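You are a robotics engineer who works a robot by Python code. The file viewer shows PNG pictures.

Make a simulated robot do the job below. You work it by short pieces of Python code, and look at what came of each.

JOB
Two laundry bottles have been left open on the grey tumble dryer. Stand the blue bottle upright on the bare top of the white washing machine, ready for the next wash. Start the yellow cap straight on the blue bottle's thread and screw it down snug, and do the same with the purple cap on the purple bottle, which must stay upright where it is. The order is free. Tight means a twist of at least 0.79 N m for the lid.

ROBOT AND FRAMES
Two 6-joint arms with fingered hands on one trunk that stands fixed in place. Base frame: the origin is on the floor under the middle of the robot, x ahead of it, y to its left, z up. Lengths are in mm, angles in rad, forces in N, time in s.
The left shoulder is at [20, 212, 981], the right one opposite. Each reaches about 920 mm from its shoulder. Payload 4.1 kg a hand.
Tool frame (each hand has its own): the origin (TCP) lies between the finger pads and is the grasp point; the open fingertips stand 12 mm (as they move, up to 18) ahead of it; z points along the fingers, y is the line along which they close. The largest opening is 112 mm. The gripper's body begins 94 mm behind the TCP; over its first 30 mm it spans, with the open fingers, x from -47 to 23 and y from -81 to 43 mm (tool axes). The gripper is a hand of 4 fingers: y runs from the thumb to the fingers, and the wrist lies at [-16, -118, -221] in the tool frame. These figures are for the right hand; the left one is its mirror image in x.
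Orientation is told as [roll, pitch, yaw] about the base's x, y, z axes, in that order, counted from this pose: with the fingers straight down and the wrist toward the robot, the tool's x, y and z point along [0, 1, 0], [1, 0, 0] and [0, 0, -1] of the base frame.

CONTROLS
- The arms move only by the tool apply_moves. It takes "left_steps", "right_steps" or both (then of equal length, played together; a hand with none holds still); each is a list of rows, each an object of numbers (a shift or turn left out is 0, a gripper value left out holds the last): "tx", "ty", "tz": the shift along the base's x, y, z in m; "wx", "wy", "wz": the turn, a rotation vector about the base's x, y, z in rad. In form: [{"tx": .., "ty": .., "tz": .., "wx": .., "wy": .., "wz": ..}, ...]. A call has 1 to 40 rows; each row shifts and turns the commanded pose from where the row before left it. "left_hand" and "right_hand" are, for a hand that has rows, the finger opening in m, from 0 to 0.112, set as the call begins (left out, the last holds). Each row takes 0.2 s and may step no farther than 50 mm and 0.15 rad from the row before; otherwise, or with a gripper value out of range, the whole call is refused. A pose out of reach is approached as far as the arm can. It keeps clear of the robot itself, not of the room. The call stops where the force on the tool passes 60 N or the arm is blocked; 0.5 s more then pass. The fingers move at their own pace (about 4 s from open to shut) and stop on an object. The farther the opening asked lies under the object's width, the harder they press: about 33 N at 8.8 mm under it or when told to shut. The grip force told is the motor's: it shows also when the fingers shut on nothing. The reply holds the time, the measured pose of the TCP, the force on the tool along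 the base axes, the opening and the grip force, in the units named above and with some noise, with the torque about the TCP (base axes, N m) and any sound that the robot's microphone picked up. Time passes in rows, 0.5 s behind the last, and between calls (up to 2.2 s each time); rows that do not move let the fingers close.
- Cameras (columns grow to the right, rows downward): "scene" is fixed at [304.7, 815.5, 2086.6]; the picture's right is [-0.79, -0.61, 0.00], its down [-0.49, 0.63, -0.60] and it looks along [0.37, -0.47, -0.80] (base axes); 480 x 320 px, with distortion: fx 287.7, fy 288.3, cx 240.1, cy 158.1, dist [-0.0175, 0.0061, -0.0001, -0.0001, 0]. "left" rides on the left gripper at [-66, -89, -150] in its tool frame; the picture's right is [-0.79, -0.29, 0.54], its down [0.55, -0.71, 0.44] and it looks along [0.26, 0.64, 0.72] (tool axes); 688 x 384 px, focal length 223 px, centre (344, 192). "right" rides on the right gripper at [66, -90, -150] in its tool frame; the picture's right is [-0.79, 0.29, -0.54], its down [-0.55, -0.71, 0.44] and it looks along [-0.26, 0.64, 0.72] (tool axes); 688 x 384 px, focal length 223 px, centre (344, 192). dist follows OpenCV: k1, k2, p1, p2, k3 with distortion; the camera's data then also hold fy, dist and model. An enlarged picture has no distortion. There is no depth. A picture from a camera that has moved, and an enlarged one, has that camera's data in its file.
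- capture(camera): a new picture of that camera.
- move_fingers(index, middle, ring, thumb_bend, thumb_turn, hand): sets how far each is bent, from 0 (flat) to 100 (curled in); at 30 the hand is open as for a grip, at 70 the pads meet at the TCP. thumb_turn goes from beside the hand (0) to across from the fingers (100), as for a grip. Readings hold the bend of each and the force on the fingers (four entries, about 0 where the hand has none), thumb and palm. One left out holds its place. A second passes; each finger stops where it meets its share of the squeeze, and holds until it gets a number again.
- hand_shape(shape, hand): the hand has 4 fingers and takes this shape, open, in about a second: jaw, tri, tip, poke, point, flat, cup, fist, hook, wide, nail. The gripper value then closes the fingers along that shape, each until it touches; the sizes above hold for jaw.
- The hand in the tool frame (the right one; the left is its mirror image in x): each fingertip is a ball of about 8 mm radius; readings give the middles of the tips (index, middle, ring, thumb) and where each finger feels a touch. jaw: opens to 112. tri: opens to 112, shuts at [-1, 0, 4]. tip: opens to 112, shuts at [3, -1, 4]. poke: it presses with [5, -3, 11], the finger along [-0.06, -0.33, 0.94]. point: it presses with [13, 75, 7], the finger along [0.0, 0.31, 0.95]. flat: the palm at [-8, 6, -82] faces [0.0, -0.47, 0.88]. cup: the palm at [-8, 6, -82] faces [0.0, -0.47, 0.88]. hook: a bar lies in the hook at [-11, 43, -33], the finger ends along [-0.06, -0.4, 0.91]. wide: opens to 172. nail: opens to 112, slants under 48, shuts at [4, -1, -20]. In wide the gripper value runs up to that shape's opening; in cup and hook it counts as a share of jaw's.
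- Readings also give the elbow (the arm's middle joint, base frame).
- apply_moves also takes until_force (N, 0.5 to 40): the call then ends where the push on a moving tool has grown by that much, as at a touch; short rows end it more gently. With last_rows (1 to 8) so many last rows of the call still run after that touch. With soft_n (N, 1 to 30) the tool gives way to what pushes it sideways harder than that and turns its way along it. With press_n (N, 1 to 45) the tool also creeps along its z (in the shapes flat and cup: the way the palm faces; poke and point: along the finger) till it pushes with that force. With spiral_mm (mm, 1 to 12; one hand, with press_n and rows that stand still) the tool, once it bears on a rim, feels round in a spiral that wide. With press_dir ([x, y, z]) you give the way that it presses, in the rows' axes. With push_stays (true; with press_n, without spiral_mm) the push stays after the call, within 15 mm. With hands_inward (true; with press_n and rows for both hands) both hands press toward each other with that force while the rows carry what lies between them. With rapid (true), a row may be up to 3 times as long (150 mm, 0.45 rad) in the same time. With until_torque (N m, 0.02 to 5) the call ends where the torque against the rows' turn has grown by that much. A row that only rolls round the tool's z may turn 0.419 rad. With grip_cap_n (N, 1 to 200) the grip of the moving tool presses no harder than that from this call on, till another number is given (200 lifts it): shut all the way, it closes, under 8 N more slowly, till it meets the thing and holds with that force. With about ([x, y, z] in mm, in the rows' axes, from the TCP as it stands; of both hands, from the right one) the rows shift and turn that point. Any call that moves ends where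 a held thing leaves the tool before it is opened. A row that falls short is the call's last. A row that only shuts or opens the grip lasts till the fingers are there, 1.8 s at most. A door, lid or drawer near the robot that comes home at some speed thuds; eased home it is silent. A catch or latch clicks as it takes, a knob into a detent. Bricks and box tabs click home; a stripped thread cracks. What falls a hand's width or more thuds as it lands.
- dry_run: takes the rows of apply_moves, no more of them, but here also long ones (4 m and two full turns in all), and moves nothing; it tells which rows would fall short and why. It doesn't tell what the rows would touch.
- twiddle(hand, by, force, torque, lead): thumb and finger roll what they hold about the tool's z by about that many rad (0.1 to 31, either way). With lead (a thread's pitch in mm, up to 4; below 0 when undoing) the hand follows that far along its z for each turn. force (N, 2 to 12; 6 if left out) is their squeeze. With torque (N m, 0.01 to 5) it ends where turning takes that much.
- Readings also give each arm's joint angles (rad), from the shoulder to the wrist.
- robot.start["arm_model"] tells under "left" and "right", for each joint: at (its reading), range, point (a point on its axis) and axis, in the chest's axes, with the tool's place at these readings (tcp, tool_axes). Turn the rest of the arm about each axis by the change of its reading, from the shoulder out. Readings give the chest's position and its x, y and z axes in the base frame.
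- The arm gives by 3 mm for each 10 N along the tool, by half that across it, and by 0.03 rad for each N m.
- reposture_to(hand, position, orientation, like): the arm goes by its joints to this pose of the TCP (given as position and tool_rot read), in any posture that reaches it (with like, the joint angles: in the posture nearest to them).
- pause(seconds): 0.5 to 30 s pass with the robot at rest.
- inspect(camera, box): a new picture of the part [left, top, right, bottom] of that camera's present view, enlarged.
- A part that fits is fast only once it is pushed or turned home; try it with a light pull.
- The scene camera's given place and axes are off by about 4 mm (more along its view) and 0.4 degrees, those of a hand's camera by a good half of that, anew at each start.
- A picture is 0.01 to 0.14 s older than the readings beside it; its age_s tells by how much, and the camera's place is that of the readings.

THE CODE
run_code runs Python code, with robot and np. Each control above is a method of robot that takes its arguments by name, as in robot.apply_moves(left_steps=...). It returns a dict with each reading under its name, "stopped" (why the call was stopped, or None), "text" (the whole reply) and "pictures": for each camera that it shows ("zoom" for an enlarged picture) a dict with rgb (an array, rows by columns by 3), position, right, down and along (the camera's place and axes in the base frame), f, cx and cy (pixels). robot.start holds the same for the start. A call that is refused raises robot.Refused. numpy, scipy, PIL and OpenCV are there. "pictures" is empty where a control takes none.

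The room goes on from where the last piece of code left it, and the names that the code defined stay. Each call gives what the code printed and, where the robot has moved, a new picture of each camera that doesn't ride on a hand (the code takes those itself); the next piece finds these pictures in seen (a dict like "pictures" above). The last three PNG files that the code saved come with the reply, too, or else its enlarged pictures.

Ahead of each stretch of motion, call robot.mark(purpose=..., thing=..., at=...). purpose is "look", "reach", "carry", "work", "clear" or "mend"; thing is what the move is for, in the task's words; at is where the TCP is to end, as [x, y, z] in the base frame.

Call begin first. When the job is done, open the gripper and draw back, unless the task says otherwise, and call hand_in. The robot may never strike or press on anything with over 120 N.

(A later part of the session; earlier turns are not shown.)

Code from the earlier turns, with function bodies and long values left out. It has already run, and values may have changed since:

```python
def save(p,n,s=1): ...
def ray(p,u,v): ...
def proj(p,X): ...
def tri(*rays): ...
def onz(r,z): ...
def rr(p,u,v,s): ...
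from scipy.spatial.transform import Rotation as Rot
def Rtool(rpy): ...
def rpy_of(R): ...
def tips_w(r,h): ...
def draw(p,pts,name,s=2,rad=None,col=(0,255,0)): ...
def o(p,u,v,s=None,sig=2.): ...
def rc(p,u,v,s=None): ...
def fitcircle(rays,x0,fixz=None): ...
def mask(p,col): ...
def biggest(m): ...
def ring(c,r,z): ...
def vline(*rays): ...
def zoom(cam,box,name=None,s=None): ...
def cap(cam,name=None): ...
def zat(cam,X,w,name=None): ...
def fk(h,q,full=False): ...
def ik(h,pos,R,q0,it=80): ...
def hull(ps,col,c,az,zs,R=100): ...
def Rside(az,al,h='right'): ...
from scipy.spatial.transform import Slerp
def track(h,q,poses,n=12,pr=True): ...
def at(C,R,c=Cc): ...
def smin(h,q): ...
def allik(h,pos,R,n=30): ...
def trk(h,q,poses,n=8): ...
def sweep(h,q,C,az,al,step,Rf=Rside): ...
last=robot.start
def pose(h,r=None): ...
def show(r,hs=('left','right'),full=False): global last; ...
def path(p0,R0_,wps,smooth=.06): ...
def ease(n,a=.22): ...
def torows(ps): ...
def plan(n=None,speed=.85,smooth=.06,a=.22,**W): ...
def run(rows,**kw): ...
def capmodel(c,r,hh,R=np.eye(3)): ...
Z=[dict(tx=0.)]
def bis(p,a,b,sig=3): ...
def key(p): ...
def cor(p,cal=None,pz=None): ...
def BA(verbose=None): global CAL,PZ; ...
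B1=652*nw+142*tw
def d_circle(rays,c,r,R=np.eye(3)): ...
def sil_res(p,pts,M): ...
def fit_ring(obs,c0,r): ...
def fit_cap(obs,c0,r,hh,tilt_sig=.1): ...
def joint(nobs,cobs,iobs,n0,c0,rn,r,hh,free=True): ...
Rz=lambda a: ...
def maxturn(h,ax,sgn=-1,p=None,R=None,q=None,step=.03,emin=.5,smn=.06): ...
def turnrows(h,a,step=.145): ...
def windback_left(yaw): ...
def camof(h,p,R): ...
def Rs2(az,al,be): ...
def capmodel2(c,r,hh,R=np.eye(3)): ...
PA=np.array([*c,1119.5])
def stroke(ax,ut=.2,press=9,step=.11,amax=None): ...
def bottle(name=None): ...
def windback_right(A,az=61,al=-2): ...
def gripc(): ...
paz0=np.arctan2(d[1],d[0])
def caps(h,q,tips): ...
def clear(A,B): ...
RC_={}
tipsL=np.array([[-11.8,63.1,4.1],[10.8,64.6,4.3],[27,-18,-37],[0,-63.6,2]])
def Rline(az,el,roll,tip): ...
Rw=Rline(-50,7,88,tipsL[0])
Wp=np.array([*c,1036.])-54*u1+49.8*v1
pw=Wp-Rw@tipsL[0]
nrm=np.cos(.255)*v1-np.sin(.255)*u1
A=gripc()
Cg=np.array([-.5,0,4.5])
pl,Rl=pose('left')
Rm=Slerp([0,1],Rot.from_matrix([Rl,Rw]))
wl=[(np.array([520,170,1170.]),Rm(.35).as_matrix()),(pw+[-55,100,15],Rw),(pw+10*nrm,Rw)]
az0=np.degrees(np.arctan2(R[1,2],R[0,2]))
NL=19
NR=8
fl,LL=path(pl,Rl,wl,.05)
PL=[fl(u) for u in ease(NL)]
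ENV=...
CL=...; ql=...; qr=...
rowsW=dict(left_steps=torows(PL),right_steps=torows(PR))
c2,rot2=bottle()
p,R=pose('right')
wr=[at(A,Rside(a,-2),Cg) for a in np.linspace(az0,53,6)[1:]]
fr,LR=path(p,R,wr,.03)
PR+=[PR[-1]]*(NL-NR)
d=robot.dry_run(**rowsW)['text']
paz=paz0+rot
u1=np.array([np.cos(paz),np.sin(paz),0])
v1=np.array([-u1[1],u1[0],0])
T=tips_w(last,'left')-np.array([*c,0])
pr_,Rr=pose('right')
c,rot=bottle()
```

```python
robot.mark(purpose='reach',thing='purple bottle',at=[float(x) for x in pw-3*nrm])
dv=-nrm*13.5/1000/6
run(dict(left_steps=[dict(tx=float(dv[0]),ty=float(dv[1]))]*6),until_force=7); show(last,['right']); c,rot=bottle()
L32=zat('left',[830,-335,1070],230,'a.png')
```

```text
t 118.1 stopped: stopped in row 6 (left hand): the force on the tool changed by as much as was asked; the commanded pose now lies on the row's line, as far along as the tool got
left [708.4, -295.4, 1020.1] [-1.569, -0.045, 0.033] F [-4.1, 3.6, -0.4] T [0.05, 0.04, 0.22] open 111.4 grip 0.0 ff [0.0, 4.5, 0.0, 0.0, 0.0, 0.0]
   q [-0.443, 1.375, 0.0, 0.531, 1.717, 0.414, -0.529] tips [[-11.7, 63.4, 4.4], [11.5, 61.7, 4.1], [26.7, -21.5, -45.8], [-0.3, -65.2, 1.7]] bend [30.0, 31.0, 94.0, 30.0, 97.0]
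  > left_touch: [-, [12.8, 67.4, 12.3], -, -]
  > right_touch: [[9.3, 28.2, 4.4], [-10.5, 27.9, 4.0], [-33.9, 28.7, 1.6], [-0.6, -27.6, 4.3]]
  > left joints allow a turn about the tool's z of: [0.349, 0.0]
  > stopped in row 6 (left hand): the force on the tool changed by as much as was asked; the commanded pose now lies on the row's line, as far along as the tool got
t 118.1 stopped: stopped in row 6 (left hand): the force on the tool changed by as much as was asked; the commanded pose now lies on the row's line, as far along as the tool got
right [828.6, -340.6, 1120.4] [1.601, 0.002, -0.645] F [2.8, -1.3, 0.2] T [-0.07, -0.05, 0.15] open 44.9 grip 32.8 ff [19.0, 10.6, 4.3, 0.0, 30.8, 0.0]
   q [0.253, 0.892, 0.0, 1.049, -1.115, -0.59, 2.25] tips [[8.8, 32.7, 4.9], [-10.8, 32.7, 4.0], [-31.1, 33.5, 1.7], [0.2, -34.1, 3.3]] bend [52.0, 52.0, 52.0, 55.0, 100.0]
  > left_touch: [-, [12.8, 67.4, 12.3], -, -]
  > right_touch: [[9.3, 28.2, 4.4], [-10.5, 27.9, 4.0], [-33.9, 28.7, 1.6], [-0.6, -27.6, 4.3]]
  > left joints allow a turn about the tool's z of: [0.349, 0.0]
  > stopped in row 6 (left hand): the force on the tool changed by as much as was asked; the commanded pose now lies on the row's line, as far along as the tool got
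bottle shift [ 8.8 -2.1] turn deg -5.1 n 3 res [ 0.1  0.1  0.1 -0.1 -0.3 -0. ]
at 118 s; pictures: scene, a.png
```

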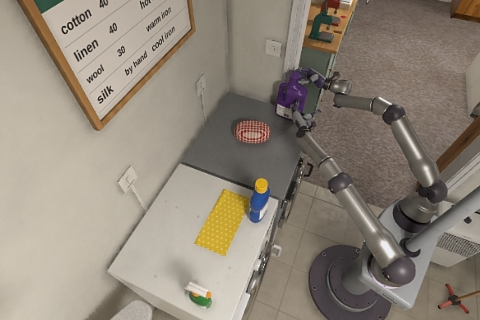

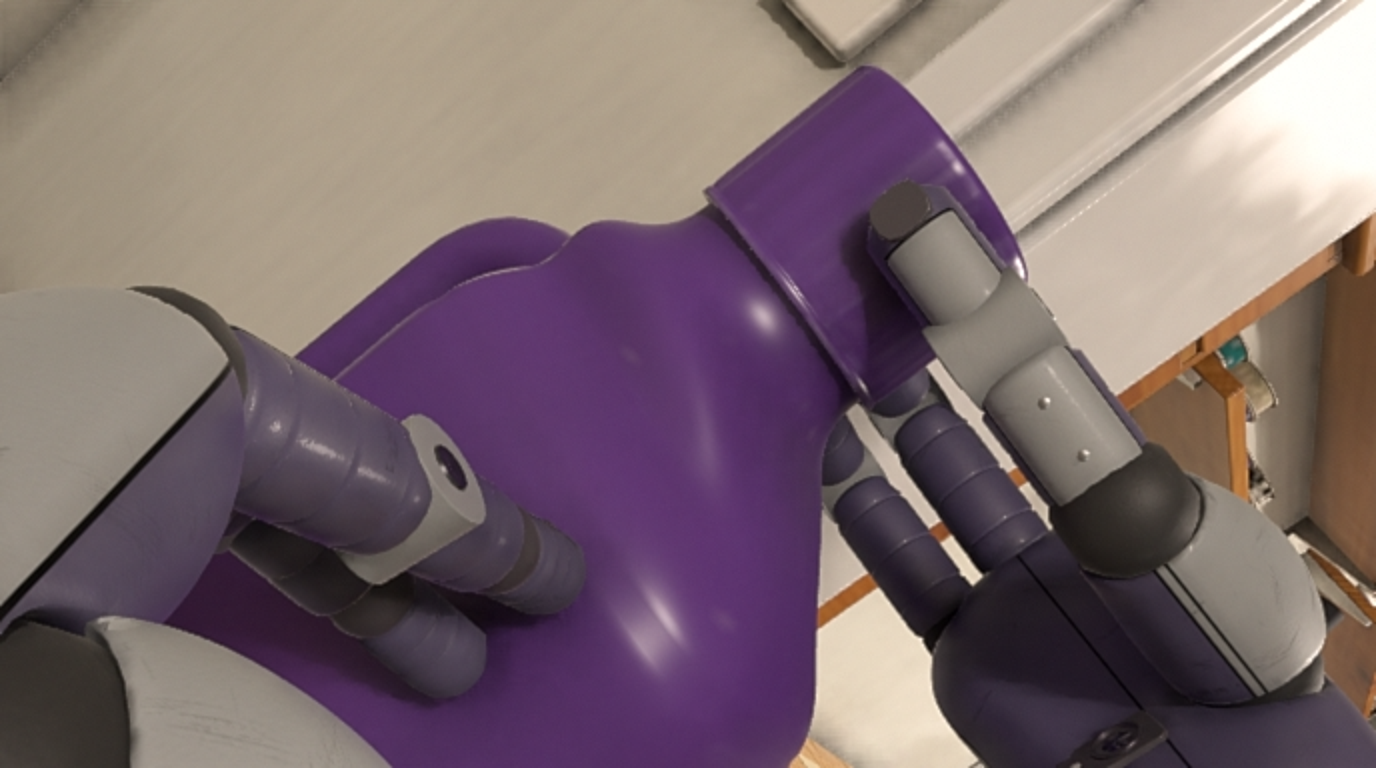

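```python
robot.mark(purpose='work',thing='purple cap',at=[829,-339,1120])
def axis_torque():
    p,R=pose('right'); return (np.array(last['right_ft_torque'])+np.cross((p-gripc())/1000,last['right_contact_force']))[2]
ax=np.array([832.5,-335,1120.]); ab=[float(x) for x in ax-pose('right')[0]]
run(turnrows('right',-.25,.036),about=ab,press_n=14,press_dir=[0,0,-1],until_torque=.9); show(last,['left']); print('axis torque',axis_torque()); c,rot=bottle('b.png')
L33=zat('left',[830,-335,1070],230,'a.png'); R33=zat('right',PA,300,'c.png')
```

```text
t 120.3 stopped: None
right [825.8, -340.6, 1119.6] [1.619, -0.017, -0.883] F [2.2, -7.2, 15.0] T [-0.16, -0.29, 0.59] open 45.0 grip 32.9 ff [21.8, 12.8, 6.0, 0.0, 33.0, 0.0]
   q [0.127, 0.808, 0.0, 1.21, -0.382, -0.51, 1.58] tips [[9.7, 33.6, 5.2], [-10.9, 35.2, 5.4], [-31.1, 33.5, 1.7], [1.6, -32.1, 2.1]] bend [51.0, 51.0, 51.0, 55.0, 100.0]
  > left_touch: [-, [13.5, 69.5, 10.8], -, -]
  > right_touch: [[9.3, 30.1, 3.9], [-10.8, 28.9, 3.8], [-34.3, 30.2, 2.0], [1.6, -26.7, 4.2]]
  > right joints allow a turn about the tool's z of: [0.349, -1.222]
t 120.3 stopped: None
left [710.2, -291.0, 1020.9] [-1.562, -0.042, 0.048] F [-1.3, 7.4, -0.4] T [0.06, 0.04, 0.55] open 112.2 grip 0.0 ff [0.0, 8.1, 0.0, 0.0, 0.1, 0.1]
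   q [-0.442, 1.367, 0.0, 0.55, 1.751, 0.405, -0.565] tips [[-11.7, 63.4, 4.4], [11.4, 64.8, 3.5], [26.7, -21.5, -45.8], [-0.3, -65.2, 1.7]] bend [30.0, 29.0, 94.0, 30.0, 97.0]
  > left_touch: [-, [13.5, 69.5, 10.8], -, -]
  > right_touch: [[9.3, 30.1, 3.9], [-10.8, 28.9, 3.8], [-34.3, 30.2, 2.0], [1.6, -26.7, 4.2]]
  > right joints allow a turn about the tool's z of: [0.349, -1.222]
axis torque 0.6141489516780847
bottle shift [ 7.9 -6.4] turn deg -11.4 n 3 res [ 0.1  0.   0.1 -0.  -1.2 -0. ]
at 120 s; pictures: scene, b.png, a.png, c.png
```

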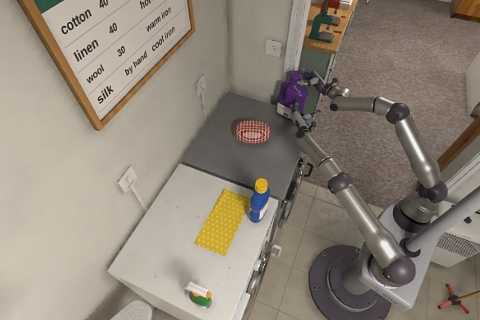

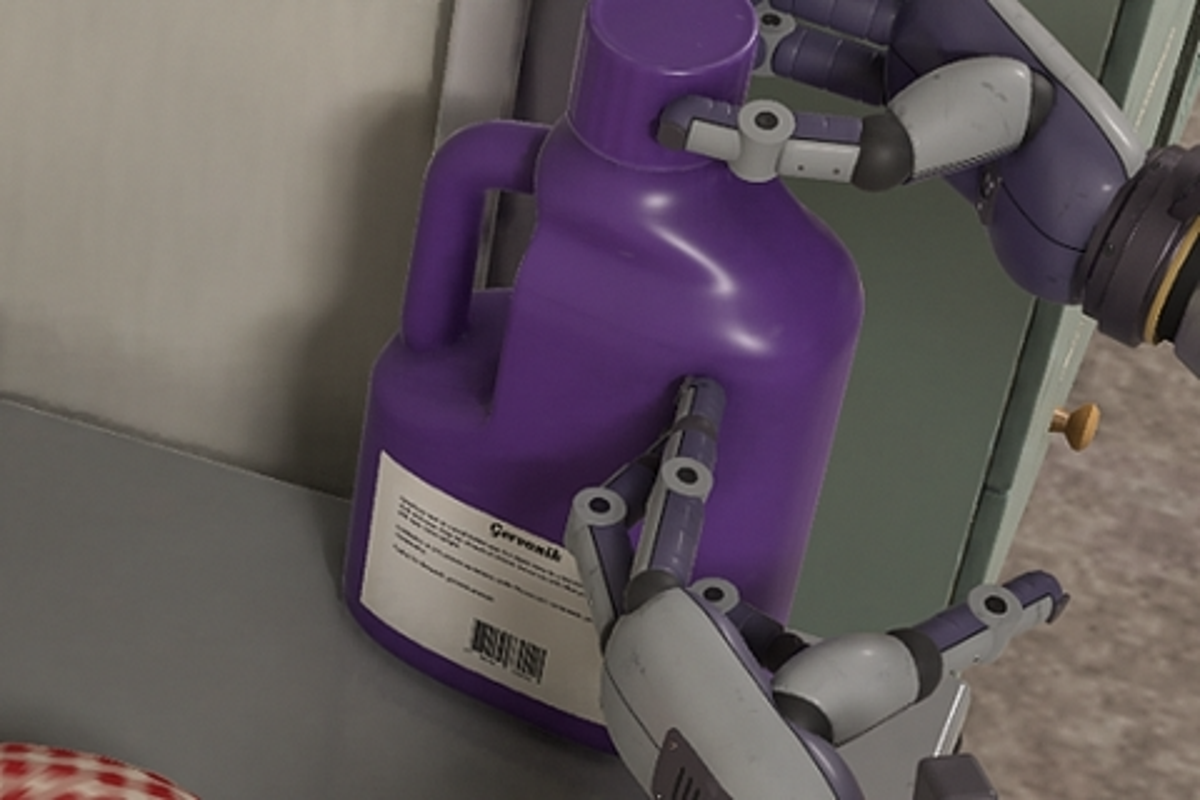

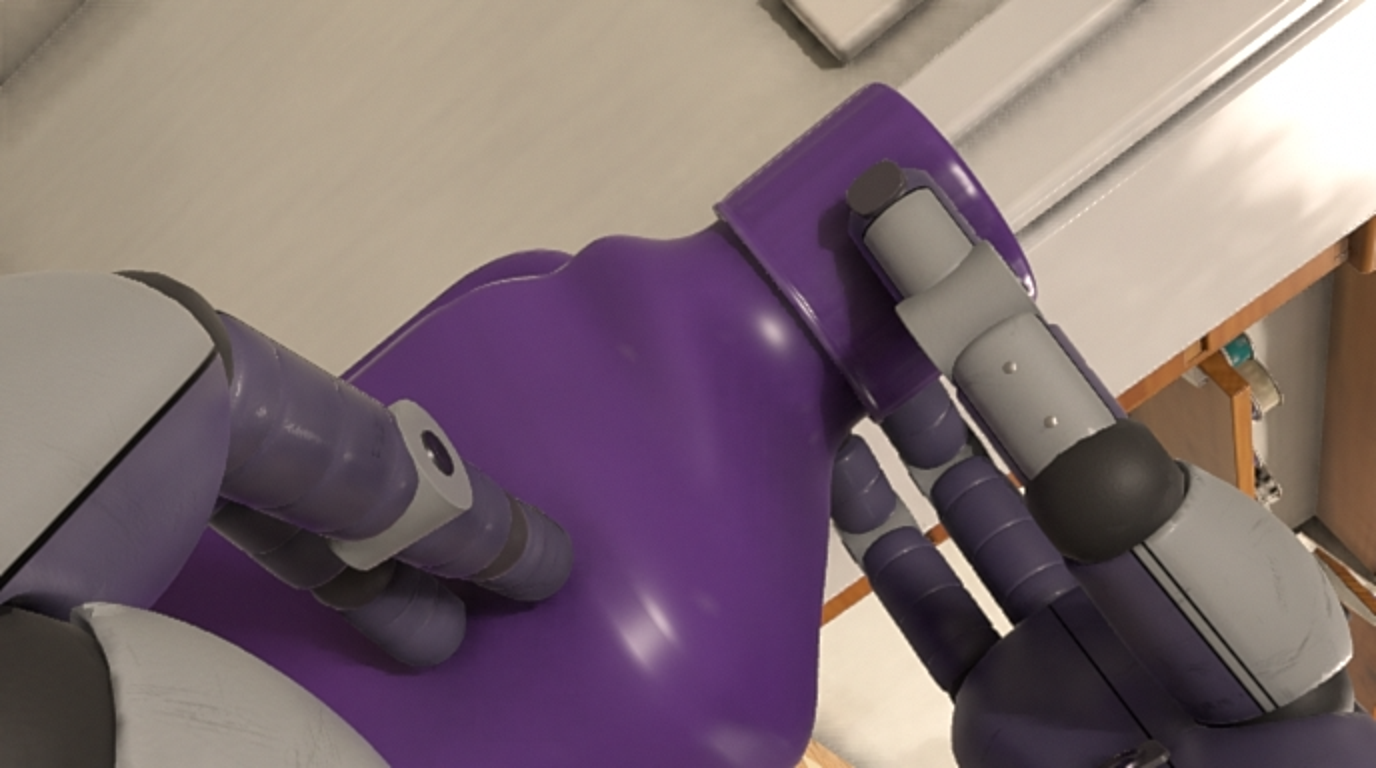

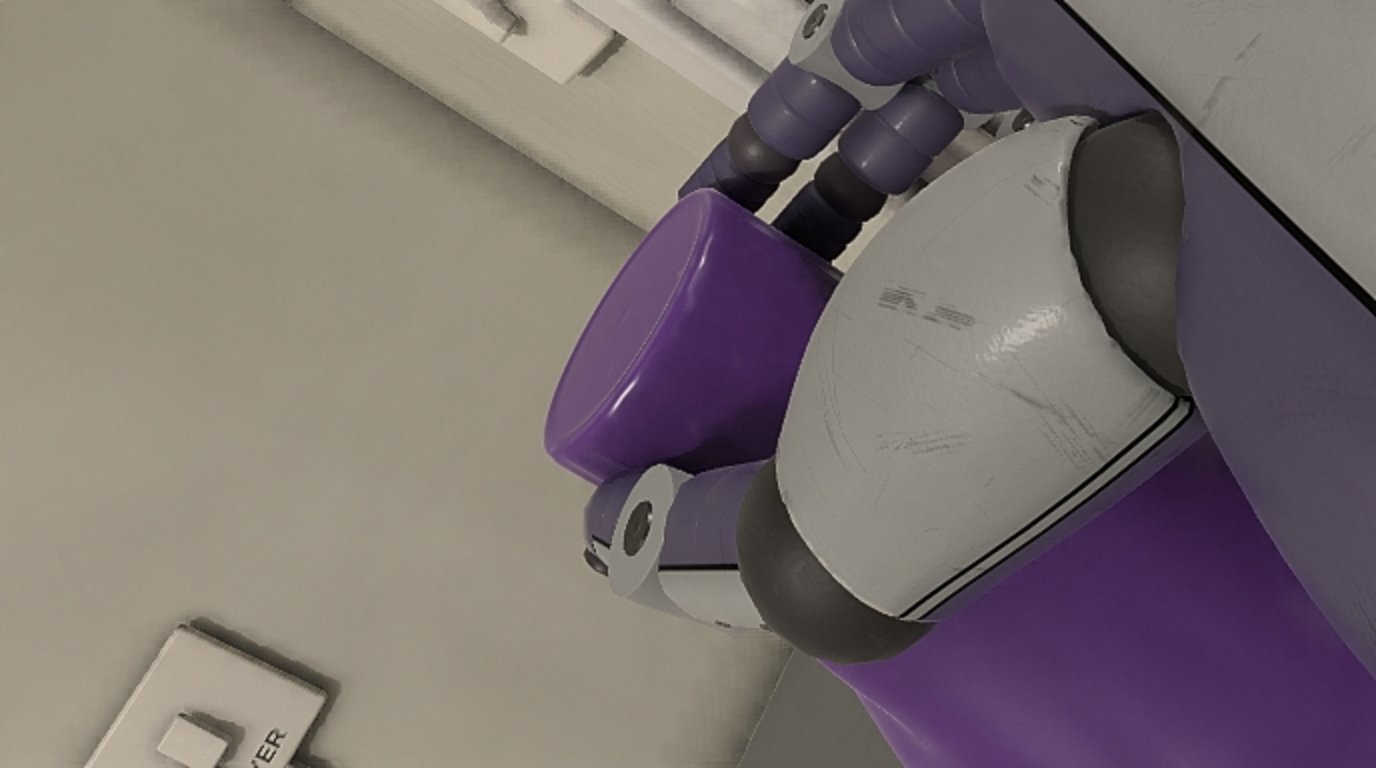

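```python
def both(dwz,dr,dl,n,ut):
    ab=[float(x) for x in gripc()-pose('right')[0]]; dr=np.array(dr)/1000/n; dl=np.array(dl)/1000/n
    rows=dict(right_steps=[dict(tx=float(dr[0]),ty=float(dr[1]),tz=float(dr[2]),wz=dwz/n)]*n,left_steps=[dict(tx=float(dl[0]),ty=float(dl[1]),tz=float(dl[2]))]*n)
    d=robot.dry_run(**rows,about=ab)['text']; assert d.startswith('every'),d
    run(rows,about=ab,**({'until_torque':ut} if ut else {})); print('axis torque %.2f'%axis_torque(),'cap at',gripc().round(1))
both(-.2,[2,5,-3.5],[-6,-8,0],8,.55)
L34=zat('left',[830,-335,1070],230,'a.png'); R34=zat('right',PA,300,'c.png'); c,rot=bottle('b.png')
```

```text
t 122.7 stopped: None
right [825.8, -339.7, 1118.7] [1.621, -0.02, -1.078] F [-3.2, -12.8, 15.7] T [-0.41, -0.38, 1.0] open 48.8 grip 33.1 ff [24.2, 14.3, 7.4, 0.1, 36.2, 0.1]
   q [0.04, 0.798, 0.0, 1.185, 0.175, -0.518, 1.077] tips [[8.8, 35.4, 5.2], [-11.1, 36.1, 4.2], [-31.5, 36.6, 1.3], [3.4, -30.7, 1.9]] bend [49.0, 49.0, 50.0, 55.0, 99.0]
left [708.5, -294.1, 1021.6] [-1.558, -0.043, 0.074] F [-0.3, 16.9, -0.2] T [0.2, -0.02, 1.29] open 112.2 grip 0.0 ff [0.0, 16.9, 0.1, 0.1, 0.1, 0.0]
   q [-0.445, 1.356, 0.0, 0.588, 1.847, 0.382, -0.668] tips [[-11.7, 63.4, 4.4], [11.1, 67.3, 4.0], [26.7, -21.5, -45.8], [-0.3, -65.2, 1.7]] bend [30.0, 28.0, 94.0, 30.0, 97.0]
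  > left_touch: [-, [14.7, 73.1, 10.9], -, -]
  > right_touch: [[10.0, 32.0, 4.5], [-10.8, 31.5, 4.3], [-33.6, 31.7, 0.9], [2.0, -24.7, 3.4]]
  > left joints allow a turn about the tool's z of: [0.524, 0.0]
  > right joints allow a turn about the tool's z of: [0.175, -0.349]
axis torque 1.05 cap at [ 829.3 -340.7 1118.9]
bottle shift [ 7.8 -6.9] turn deg -13.8 n 3 res [ 0.2  0.1  0.  -0.1 -1.1  0. ]
at 123 s; pictures: scene, a.png, c.png, b.png
```

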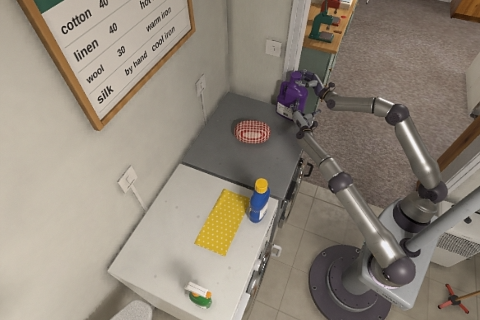

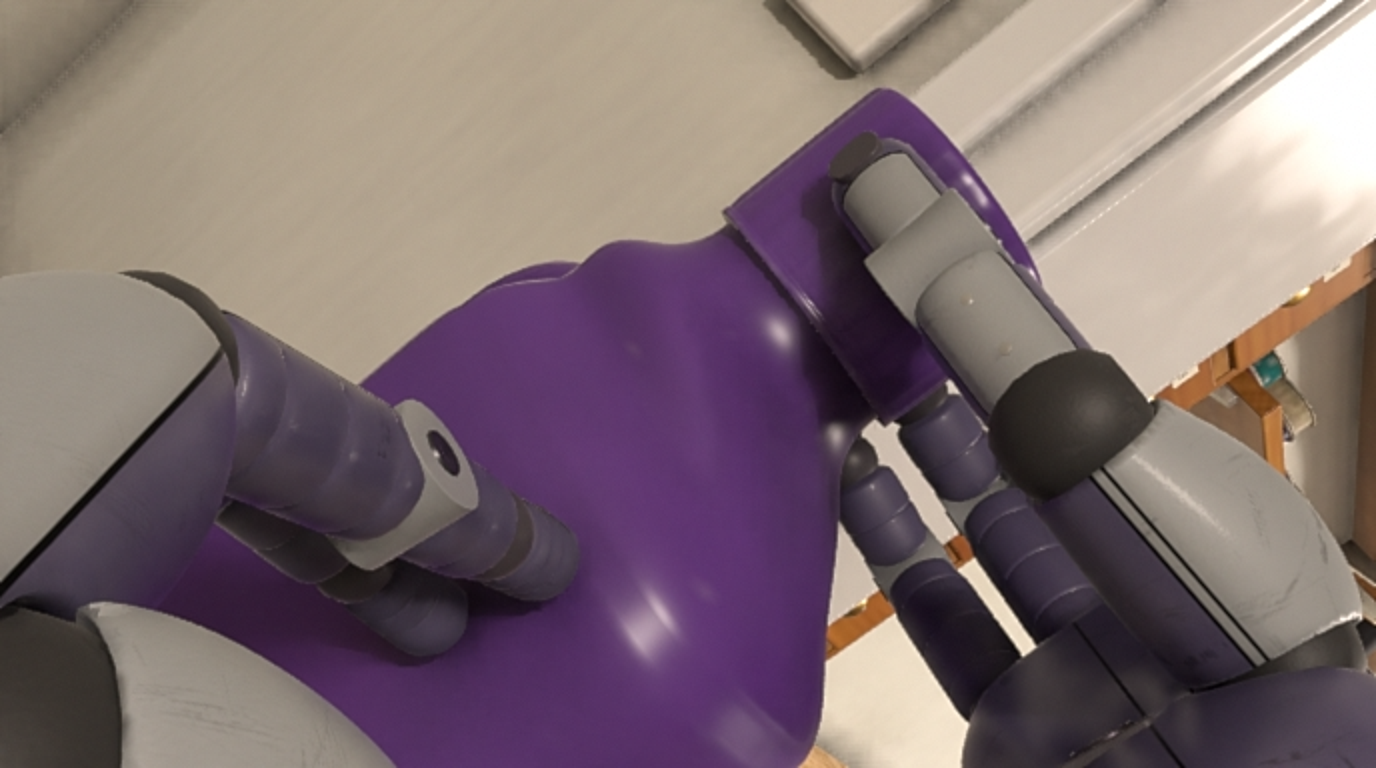

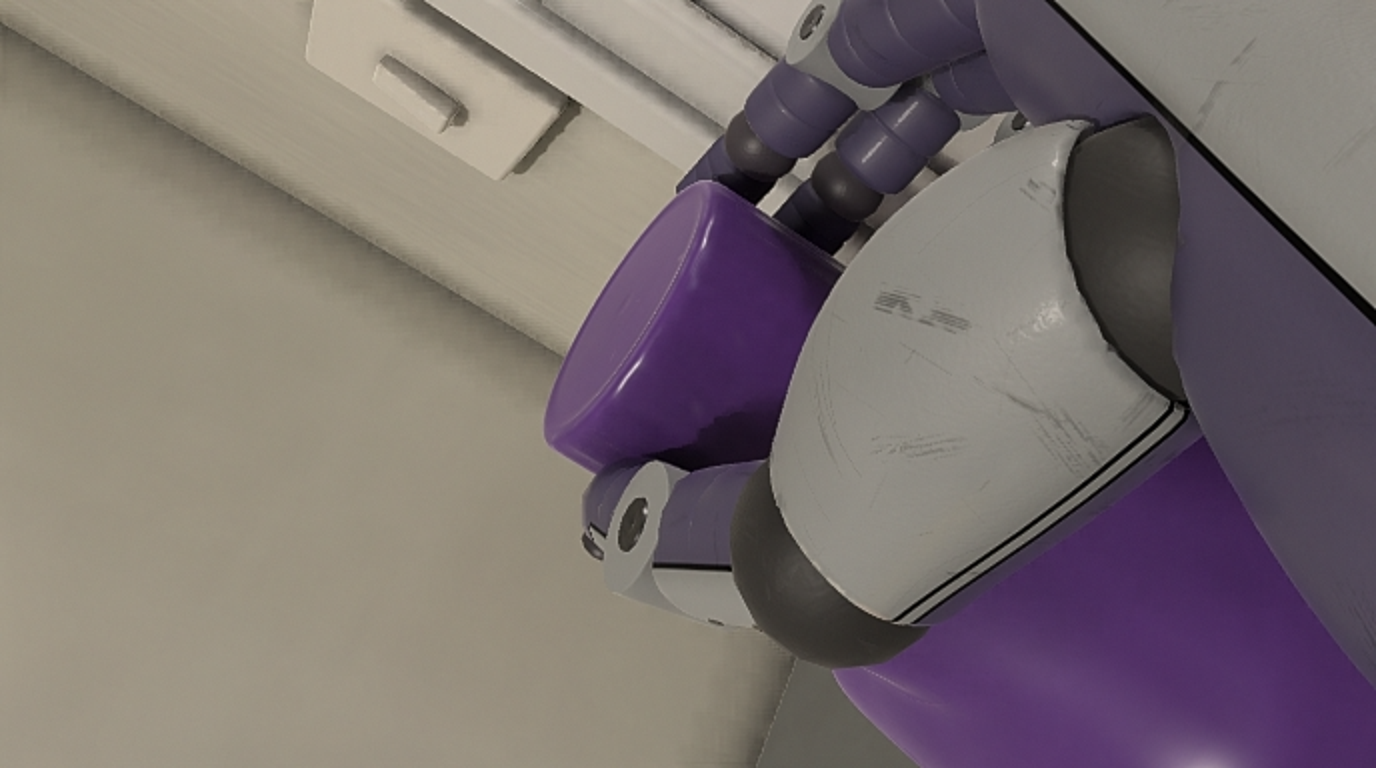

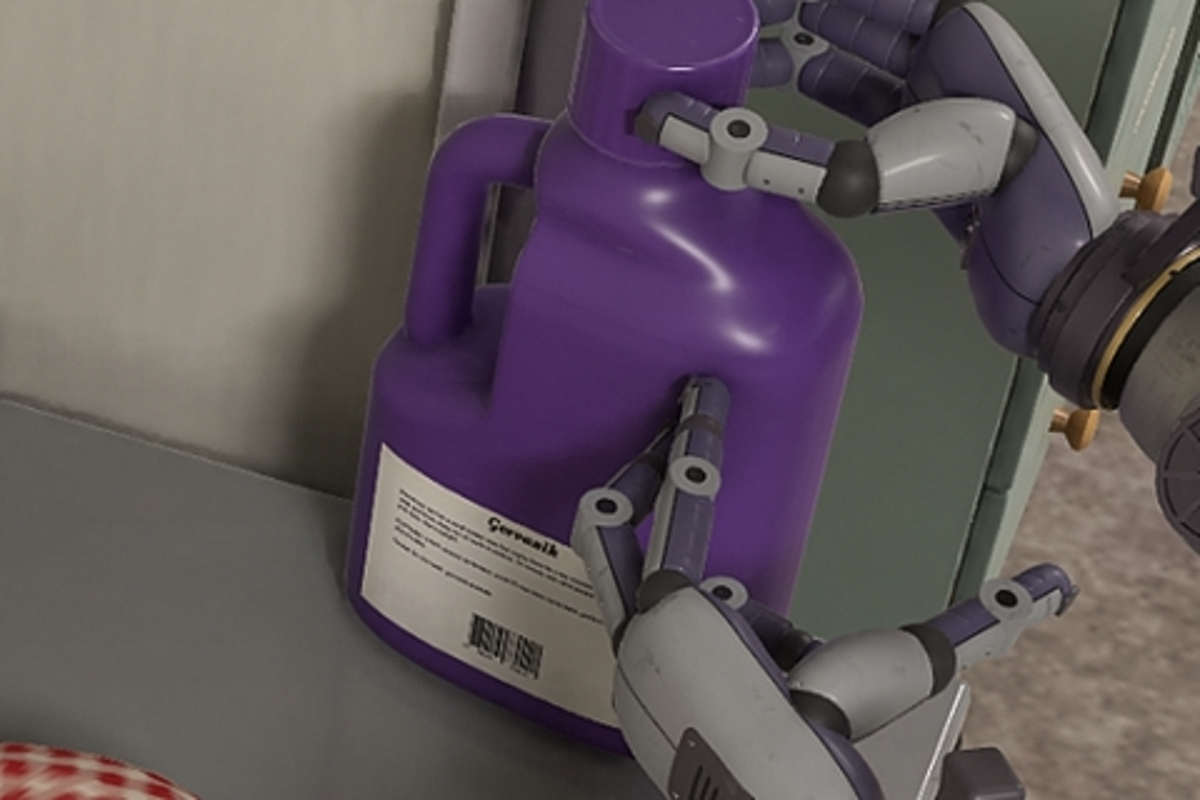

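```python
both(-.08,[1,2.5,-2],[-3.5,-3.5,0],4,.3)
print([l for l in last['text'].split('\n') if 'sound' in l])
L35=zat('left',[830,-335,1070],230,'a.png'); R35=zat('right',PA,300,'c.png'); c,rot=bottle('b.png')
```

```text
t 124.0 stopped: None
right [825.9, -338.4, 1117.6] [1.625, -0.019, -1.154] F [-5.9, -16.5, 16.4] T [-0.55, -0.46, 1.19] open 51.5 grip 33.5 ff [26.0, 15.5, 8.2, 0.0, 37.4, 0.0]
   q [0.01, 0.805, 0.0, 1.161, 0.358, -0.555, 0.913] tips [[8.9, 37.8, 5.1], [-10.9, 38.1, 4.8], [-32.4, 38.0, 0.8], [2.6, -28.7, 2.5]] bend [48.0, 48.0, 48.0, 53.0, 99.0]
left [707.0, -296.6, 1022.0] [-1.561, -0.042, 0.083] F [0.5, 21.1, 0.5] T [0.08, -0.01, 1.51] open 112.2 grip 0.0 ff [0.1, 20.7, 0.0, 0.0, 0.0, 0.1]
   q [-0.447, 1.353, 0.0, 0.6, 1.887, 0.377, -0.709] tips [[-11.7, 63.4, 4.4], [11.0, 64.8, 4.0], [26.7, -21.5, -45.8], [-0.3, -65.2, 1.7]] bend [30.0, 29.0, 94.0, 30.0, 97.0]
  > left_touch: [-, [5.6, 70.6, 11.0], -, -]
  > right_touch: [[10.2, 34.1, 3.9], [-11.3, 32.1, 4.7], [-34.5, 34.7, 0.9], [3.4, -24.7, 2.9]]
  > left joints allow a turn about the tool's z of: [0.524, 0.0]
  > right joints allow a turn about the tool's z of: [0.175, -0.175]
axis torque 1.28 cap at [ 830.5 -341.4 1117.9]
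[]
bottle shift [ 9.  -8.7] turn deg -12.3 n 3 res [ 0.2  0.1  0.  -0.  -1.4 -0. ]
at 124 s; pictures: scene, a.png, c.png, b.png
```

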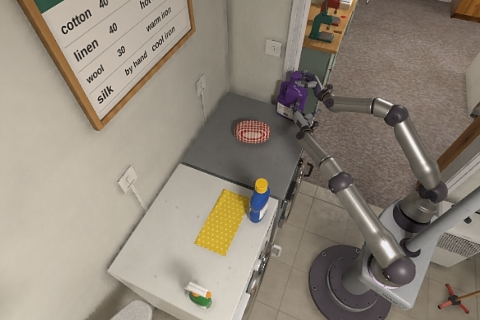

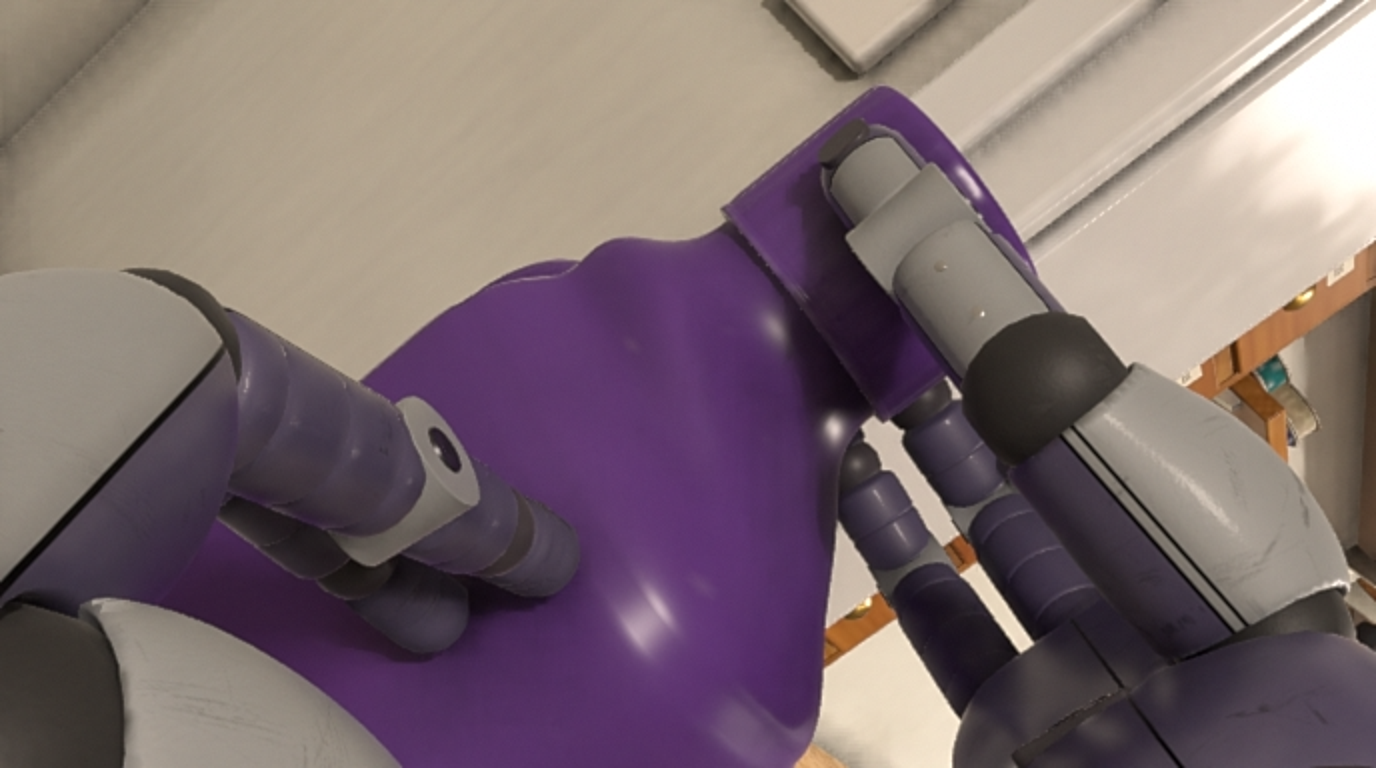

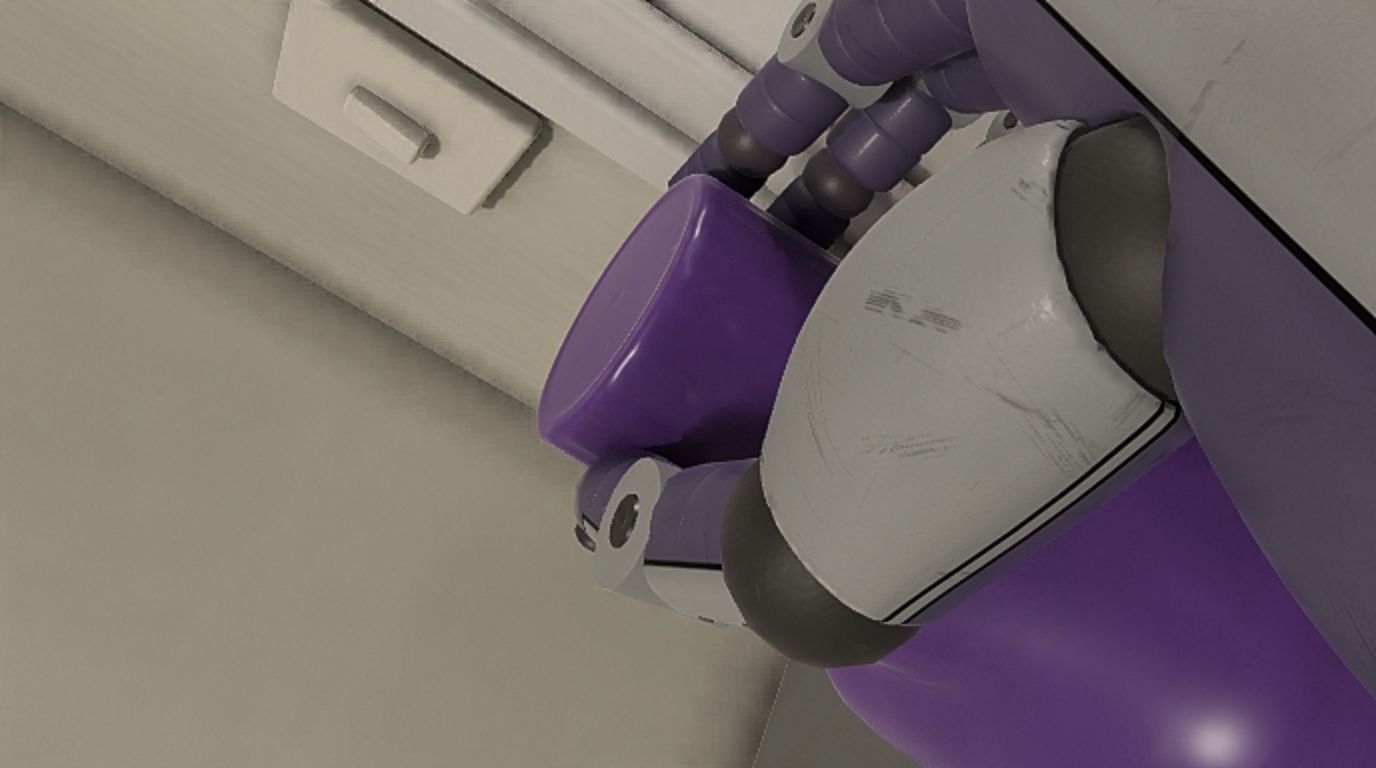

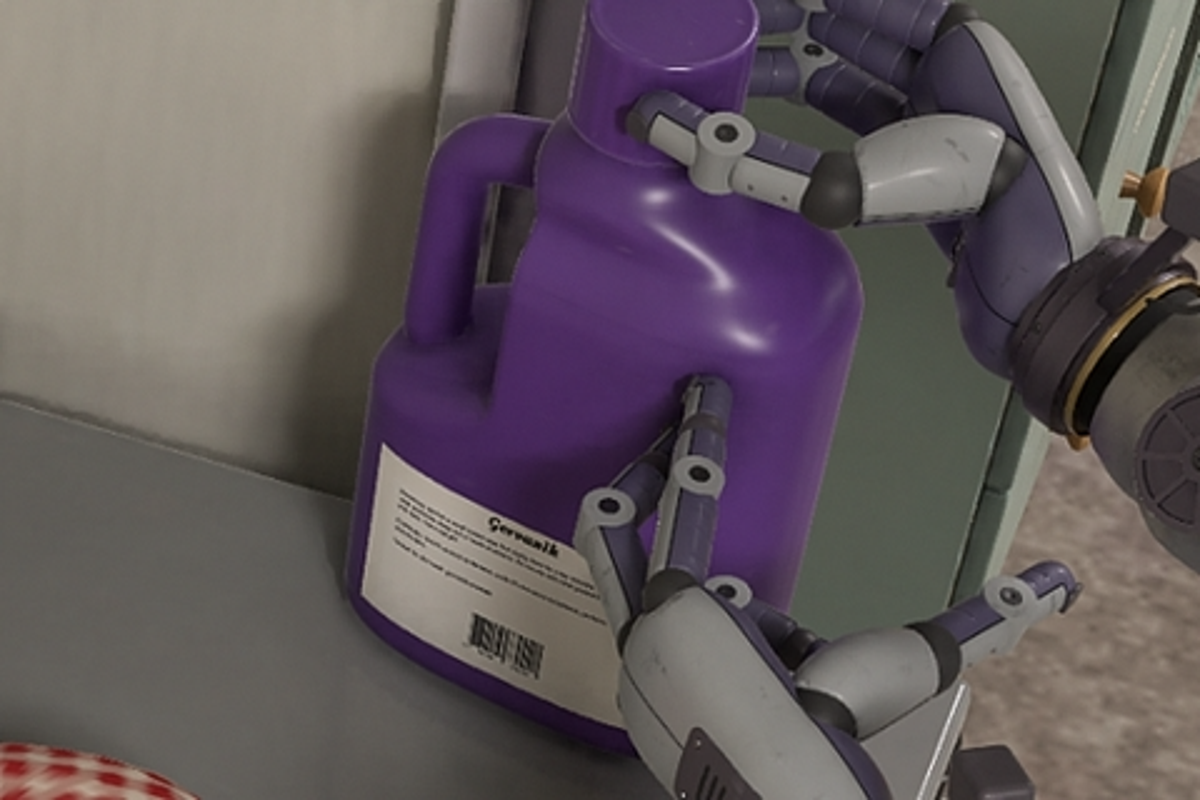

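```python
robot.mark(purpose='clear',thing='purple bottle',at=[700,-270,1021])
n=6; ab=[float(x) for x in gripc()-pose('right')[0]]
wl_=[(2,5),(2,5),(1,5),(0,6),(-2,8),(-4,10)]
rows=dict(right_steps=[dict(tx=-.0017,ty=-.0012,tz=.0027,wz=.017)]*4+Z*2,left_steps=[dict(tx=a/1000,ty=b/1000) for a,b in wl_])
run(rows,about=ab); print(axis_torque(),gripc().round(1))
L36=zat('left',[830,-335,1070],230,'a.png'); c,rot=bottle('b.png')
```

```text
t 125.6 stopped: None
right [822.1, -337.7, 1119.2] [1.607, -0.005, -1.11] F [3.7, -3.3, 6.3] T [-0.25, -0.2, 0.05] open 47.1 grip 33.3 ff [19.5, 11.4, 4.3, 0.1, 30.4, 0.1]
   q [0.021, 0.784, 0.0, 1.183, 0.297, -0.51, 0.969] tips [[9.0, 34.8, 5.1], [-10.9, 36.3, 5.7], [-31.6, 35.6, 1.5], [1.6, -31.2, 2.9]] bend [50.0, 50.0, 50.0, 55.0, 100.0]
left [696.5, -268.4, 1021.1] [-1.567, -0.042, 0.028] F [0.0, -0.3, -0.5] T [-0.03, 0.0, 0.01] open 112.2 grip 0.0 ff [0.1, 0.0, 0.0, 0.1, 0.1, 0.1]
   q [-0.393, 1.274, 0.0, 0.761, 1.927, 0.496, -0.785] tips [[-11.7, 63.4, 4.4], [11.0, 63.7, 3.8], [26.7, -21.5, -45.8], [-0.3, -65.2, 1.7]] bend [30.0, 30.0, 94.0, 30.0, 97.0]
  > right_touch: [[9.0, 30.9, 4.6], [-11.1, 31.2, 4.2], [-35.3, 31.6, 1.7], [1.9, -26.4, 3.4]]
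  > left joints allow a turn about the tool's z of: [0.698, 0.0]
  > right joints allow a turn about the tool's z of: [0.175, -1.571]
0.06184785820466507 [ 826.2 -338.1 1119.3]
bottle shift [ 6.  -4.8] turn deg -15.2 n 3 res [ 0.1 -0.1 -0.   0.1 -2.1  0. ]
at 126 s; pictures: scene, a.png, b.png
```

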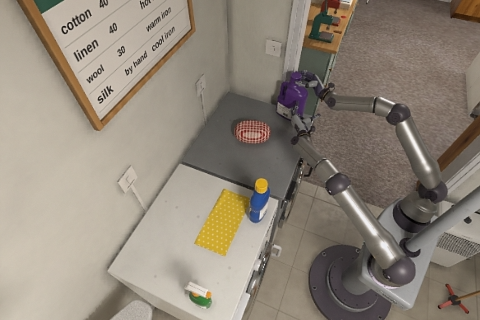

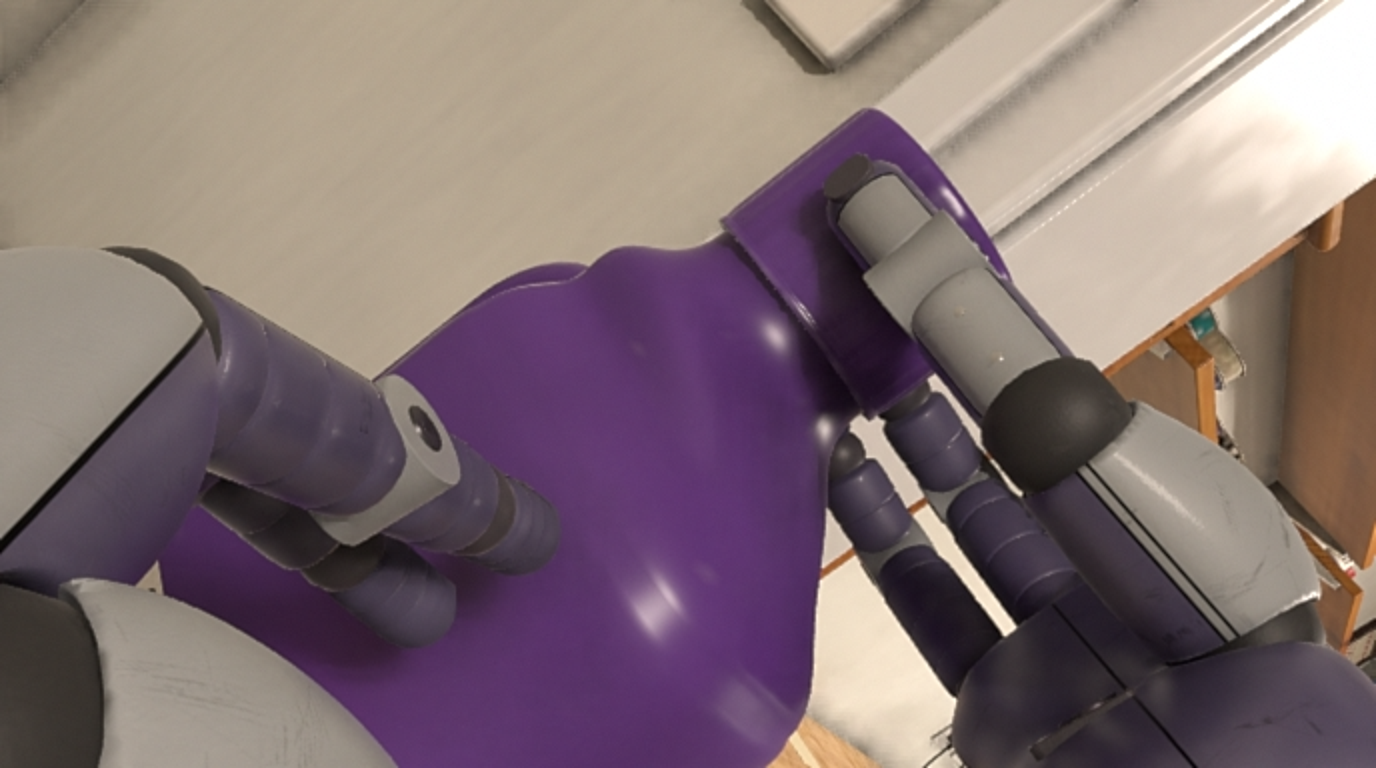

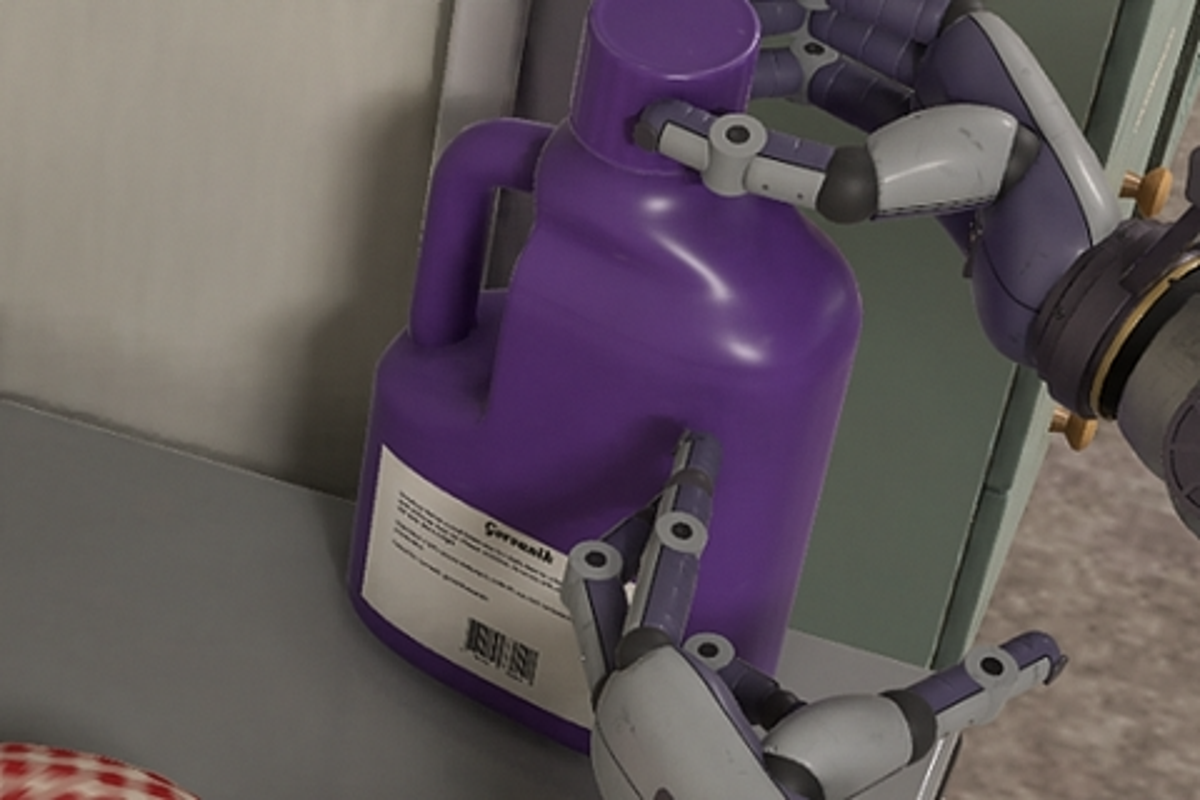

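```python
robot.mark(purpose='clear',thing='purple cap',at=[690,-400,1150])
run(dict(right_steps=Z),right_hand=.088)
pr_,Rr=pose('right'); pl,Rl=pose('left')
wr=[(pr_-65*Rr[:,2]+[0,0,14],Rr),(pr_-145*Rr[:,2]+[0,0,35],Rr)]; wl=[(pl+[-90,110,15],Rl)]
ql,e1=ik('left',*wl[-1],last['left_joint angles']); qr,e2=ik('right',*wr[-1],last['right_joint angles'])
CL=caps('left',ql,last['left_fingertips']); print(e1,e2,ql.round(2),qr.round(2),clear(CL,ENV),clear(CL,caps('right',qr,last['right_fingertips'])))
rows=plan(right=wr,left=wl,n=7); d=robot.dry_run(**rows)['text']; print(d)
if d.startswith('every') and clear(CL,ENV)[0]>50 and max(last['right_finger forces'])<.6:
    run(rows)
    c,rot=bottle()
    Sx=zat('scene',[825,-335,1000],90,'a.png'); Sy=zat('scene',B1+[0,0,10],110,'b.png'); Lx=zat('left',[828,-337,1030],330,'c.png')
```

```text
t 128.1 stopped: None
right [822.3, -337.9, 1119.4] [1.612, -0.01, -1.11] F [0.5, -0.2, 0.0] T [-0.02, 0.0, 0.01] open 87.0 grip 0.1 ff [0.0, 0.1, 0.0, 0.0, 0.0, 0.0]
   q [0.023, 0.784, 0.0, 1.185, 0.286, -0.515, 0.976] tips [[11.2, 51.4, 4.1], [-10.3, 52.3, 4.0], [-32.8, 51.7, 1.6], [0.0, -52.7, 3.3]] bend [39.0, 38.0, 38.0, 39.0, 99.0]
  > left_mean force: [0.02, 0.12, -0.06]
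  > right_mean force: [0.06, -0.55, 0.04]
  > right joints allow a turn about the tool's z of: [0.175, -1.571]
0.0001930144114262645 1.4467242121184114e-06 [-0.24  0.9   0.    1.53  2.23  0.8  -1.27] [ 0.14  0.42  0.    1.75  0.03 -0.7   1.22] (109, 'wj', 'blue') (166, 'th2', 'wj')
every row is in reach
left fingertips at the last pose, as now bent (base frame): [[669.0, -160.0, 1051.0], [671.0, -160.0, 1028.0], [584.0, -112.0, 1008.0], [541.0, -162.0, 1033.0]]
right fingertips at the last pose, as now bent (base frame): [[719.0, -445.0, 1154.0], [720.0, -445.0, 1132.0], [718.0, -446.0, 1110.0], [672.0, -352.0, 1143.0]]
t 129.9 stopped: None
right [693.0, -399.4, 1144.4] [1.606, 0.006, -1.112] F [-0.1, -0.3, -0.6] T [-0.02, -0.03, 0.01] open 87.0 grip 0.1 ff [0.0, 0.0, 0.0, 0.0, 0.0, 0.0]
   q [0.136, 0.421, 0.0, 1.754, 0.051, -0.691, 1.211] tips [[11.2, 51.4, 4.1], [-10.3, 52.3, 4.0], [-32.8, 51.7, 1.6], [0.0, -52.7, 3.3]] bend [39.0, 38.0, 38.0, 39.0, 99.0]
left [606.6, -157.3, 1035.9] [-1.567, -0.044, 0.028] F [0.8, 0.3, 0.2] T [0.01, 0.04, 0.0] open 112.2 grip 0.1 ff [0.1, 0.0, 0.1, 0.1, 0.0, 0.1]
   q [-0.244, 0.901, 0.0, 1.534, 2.225, 0.801, -1.271] tips [[-11.7, 63.4, 4.4], [11.0, 63.7, 3.8], [26.7, -21.5, -45.8], [-0.3, -65.2, 1.7]] bend [30.0, 30.0, 94.0, 30.0, 97.0]
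  > left joints allow a turn about the tool's z of: [1.745, -0.349]
  > right joints allow a turn about the tool's z of: [0.349, -2.793]
bottle shift [ 7.1 -4. ] turn deg -15.9 n 5 res [ 1.8 -0.1 -0.1 -0.1  0.  -0.   1.4 -0.  -0.4  1.1]
at 130 s; pictures: scene, a.png, b.png, c.png
```

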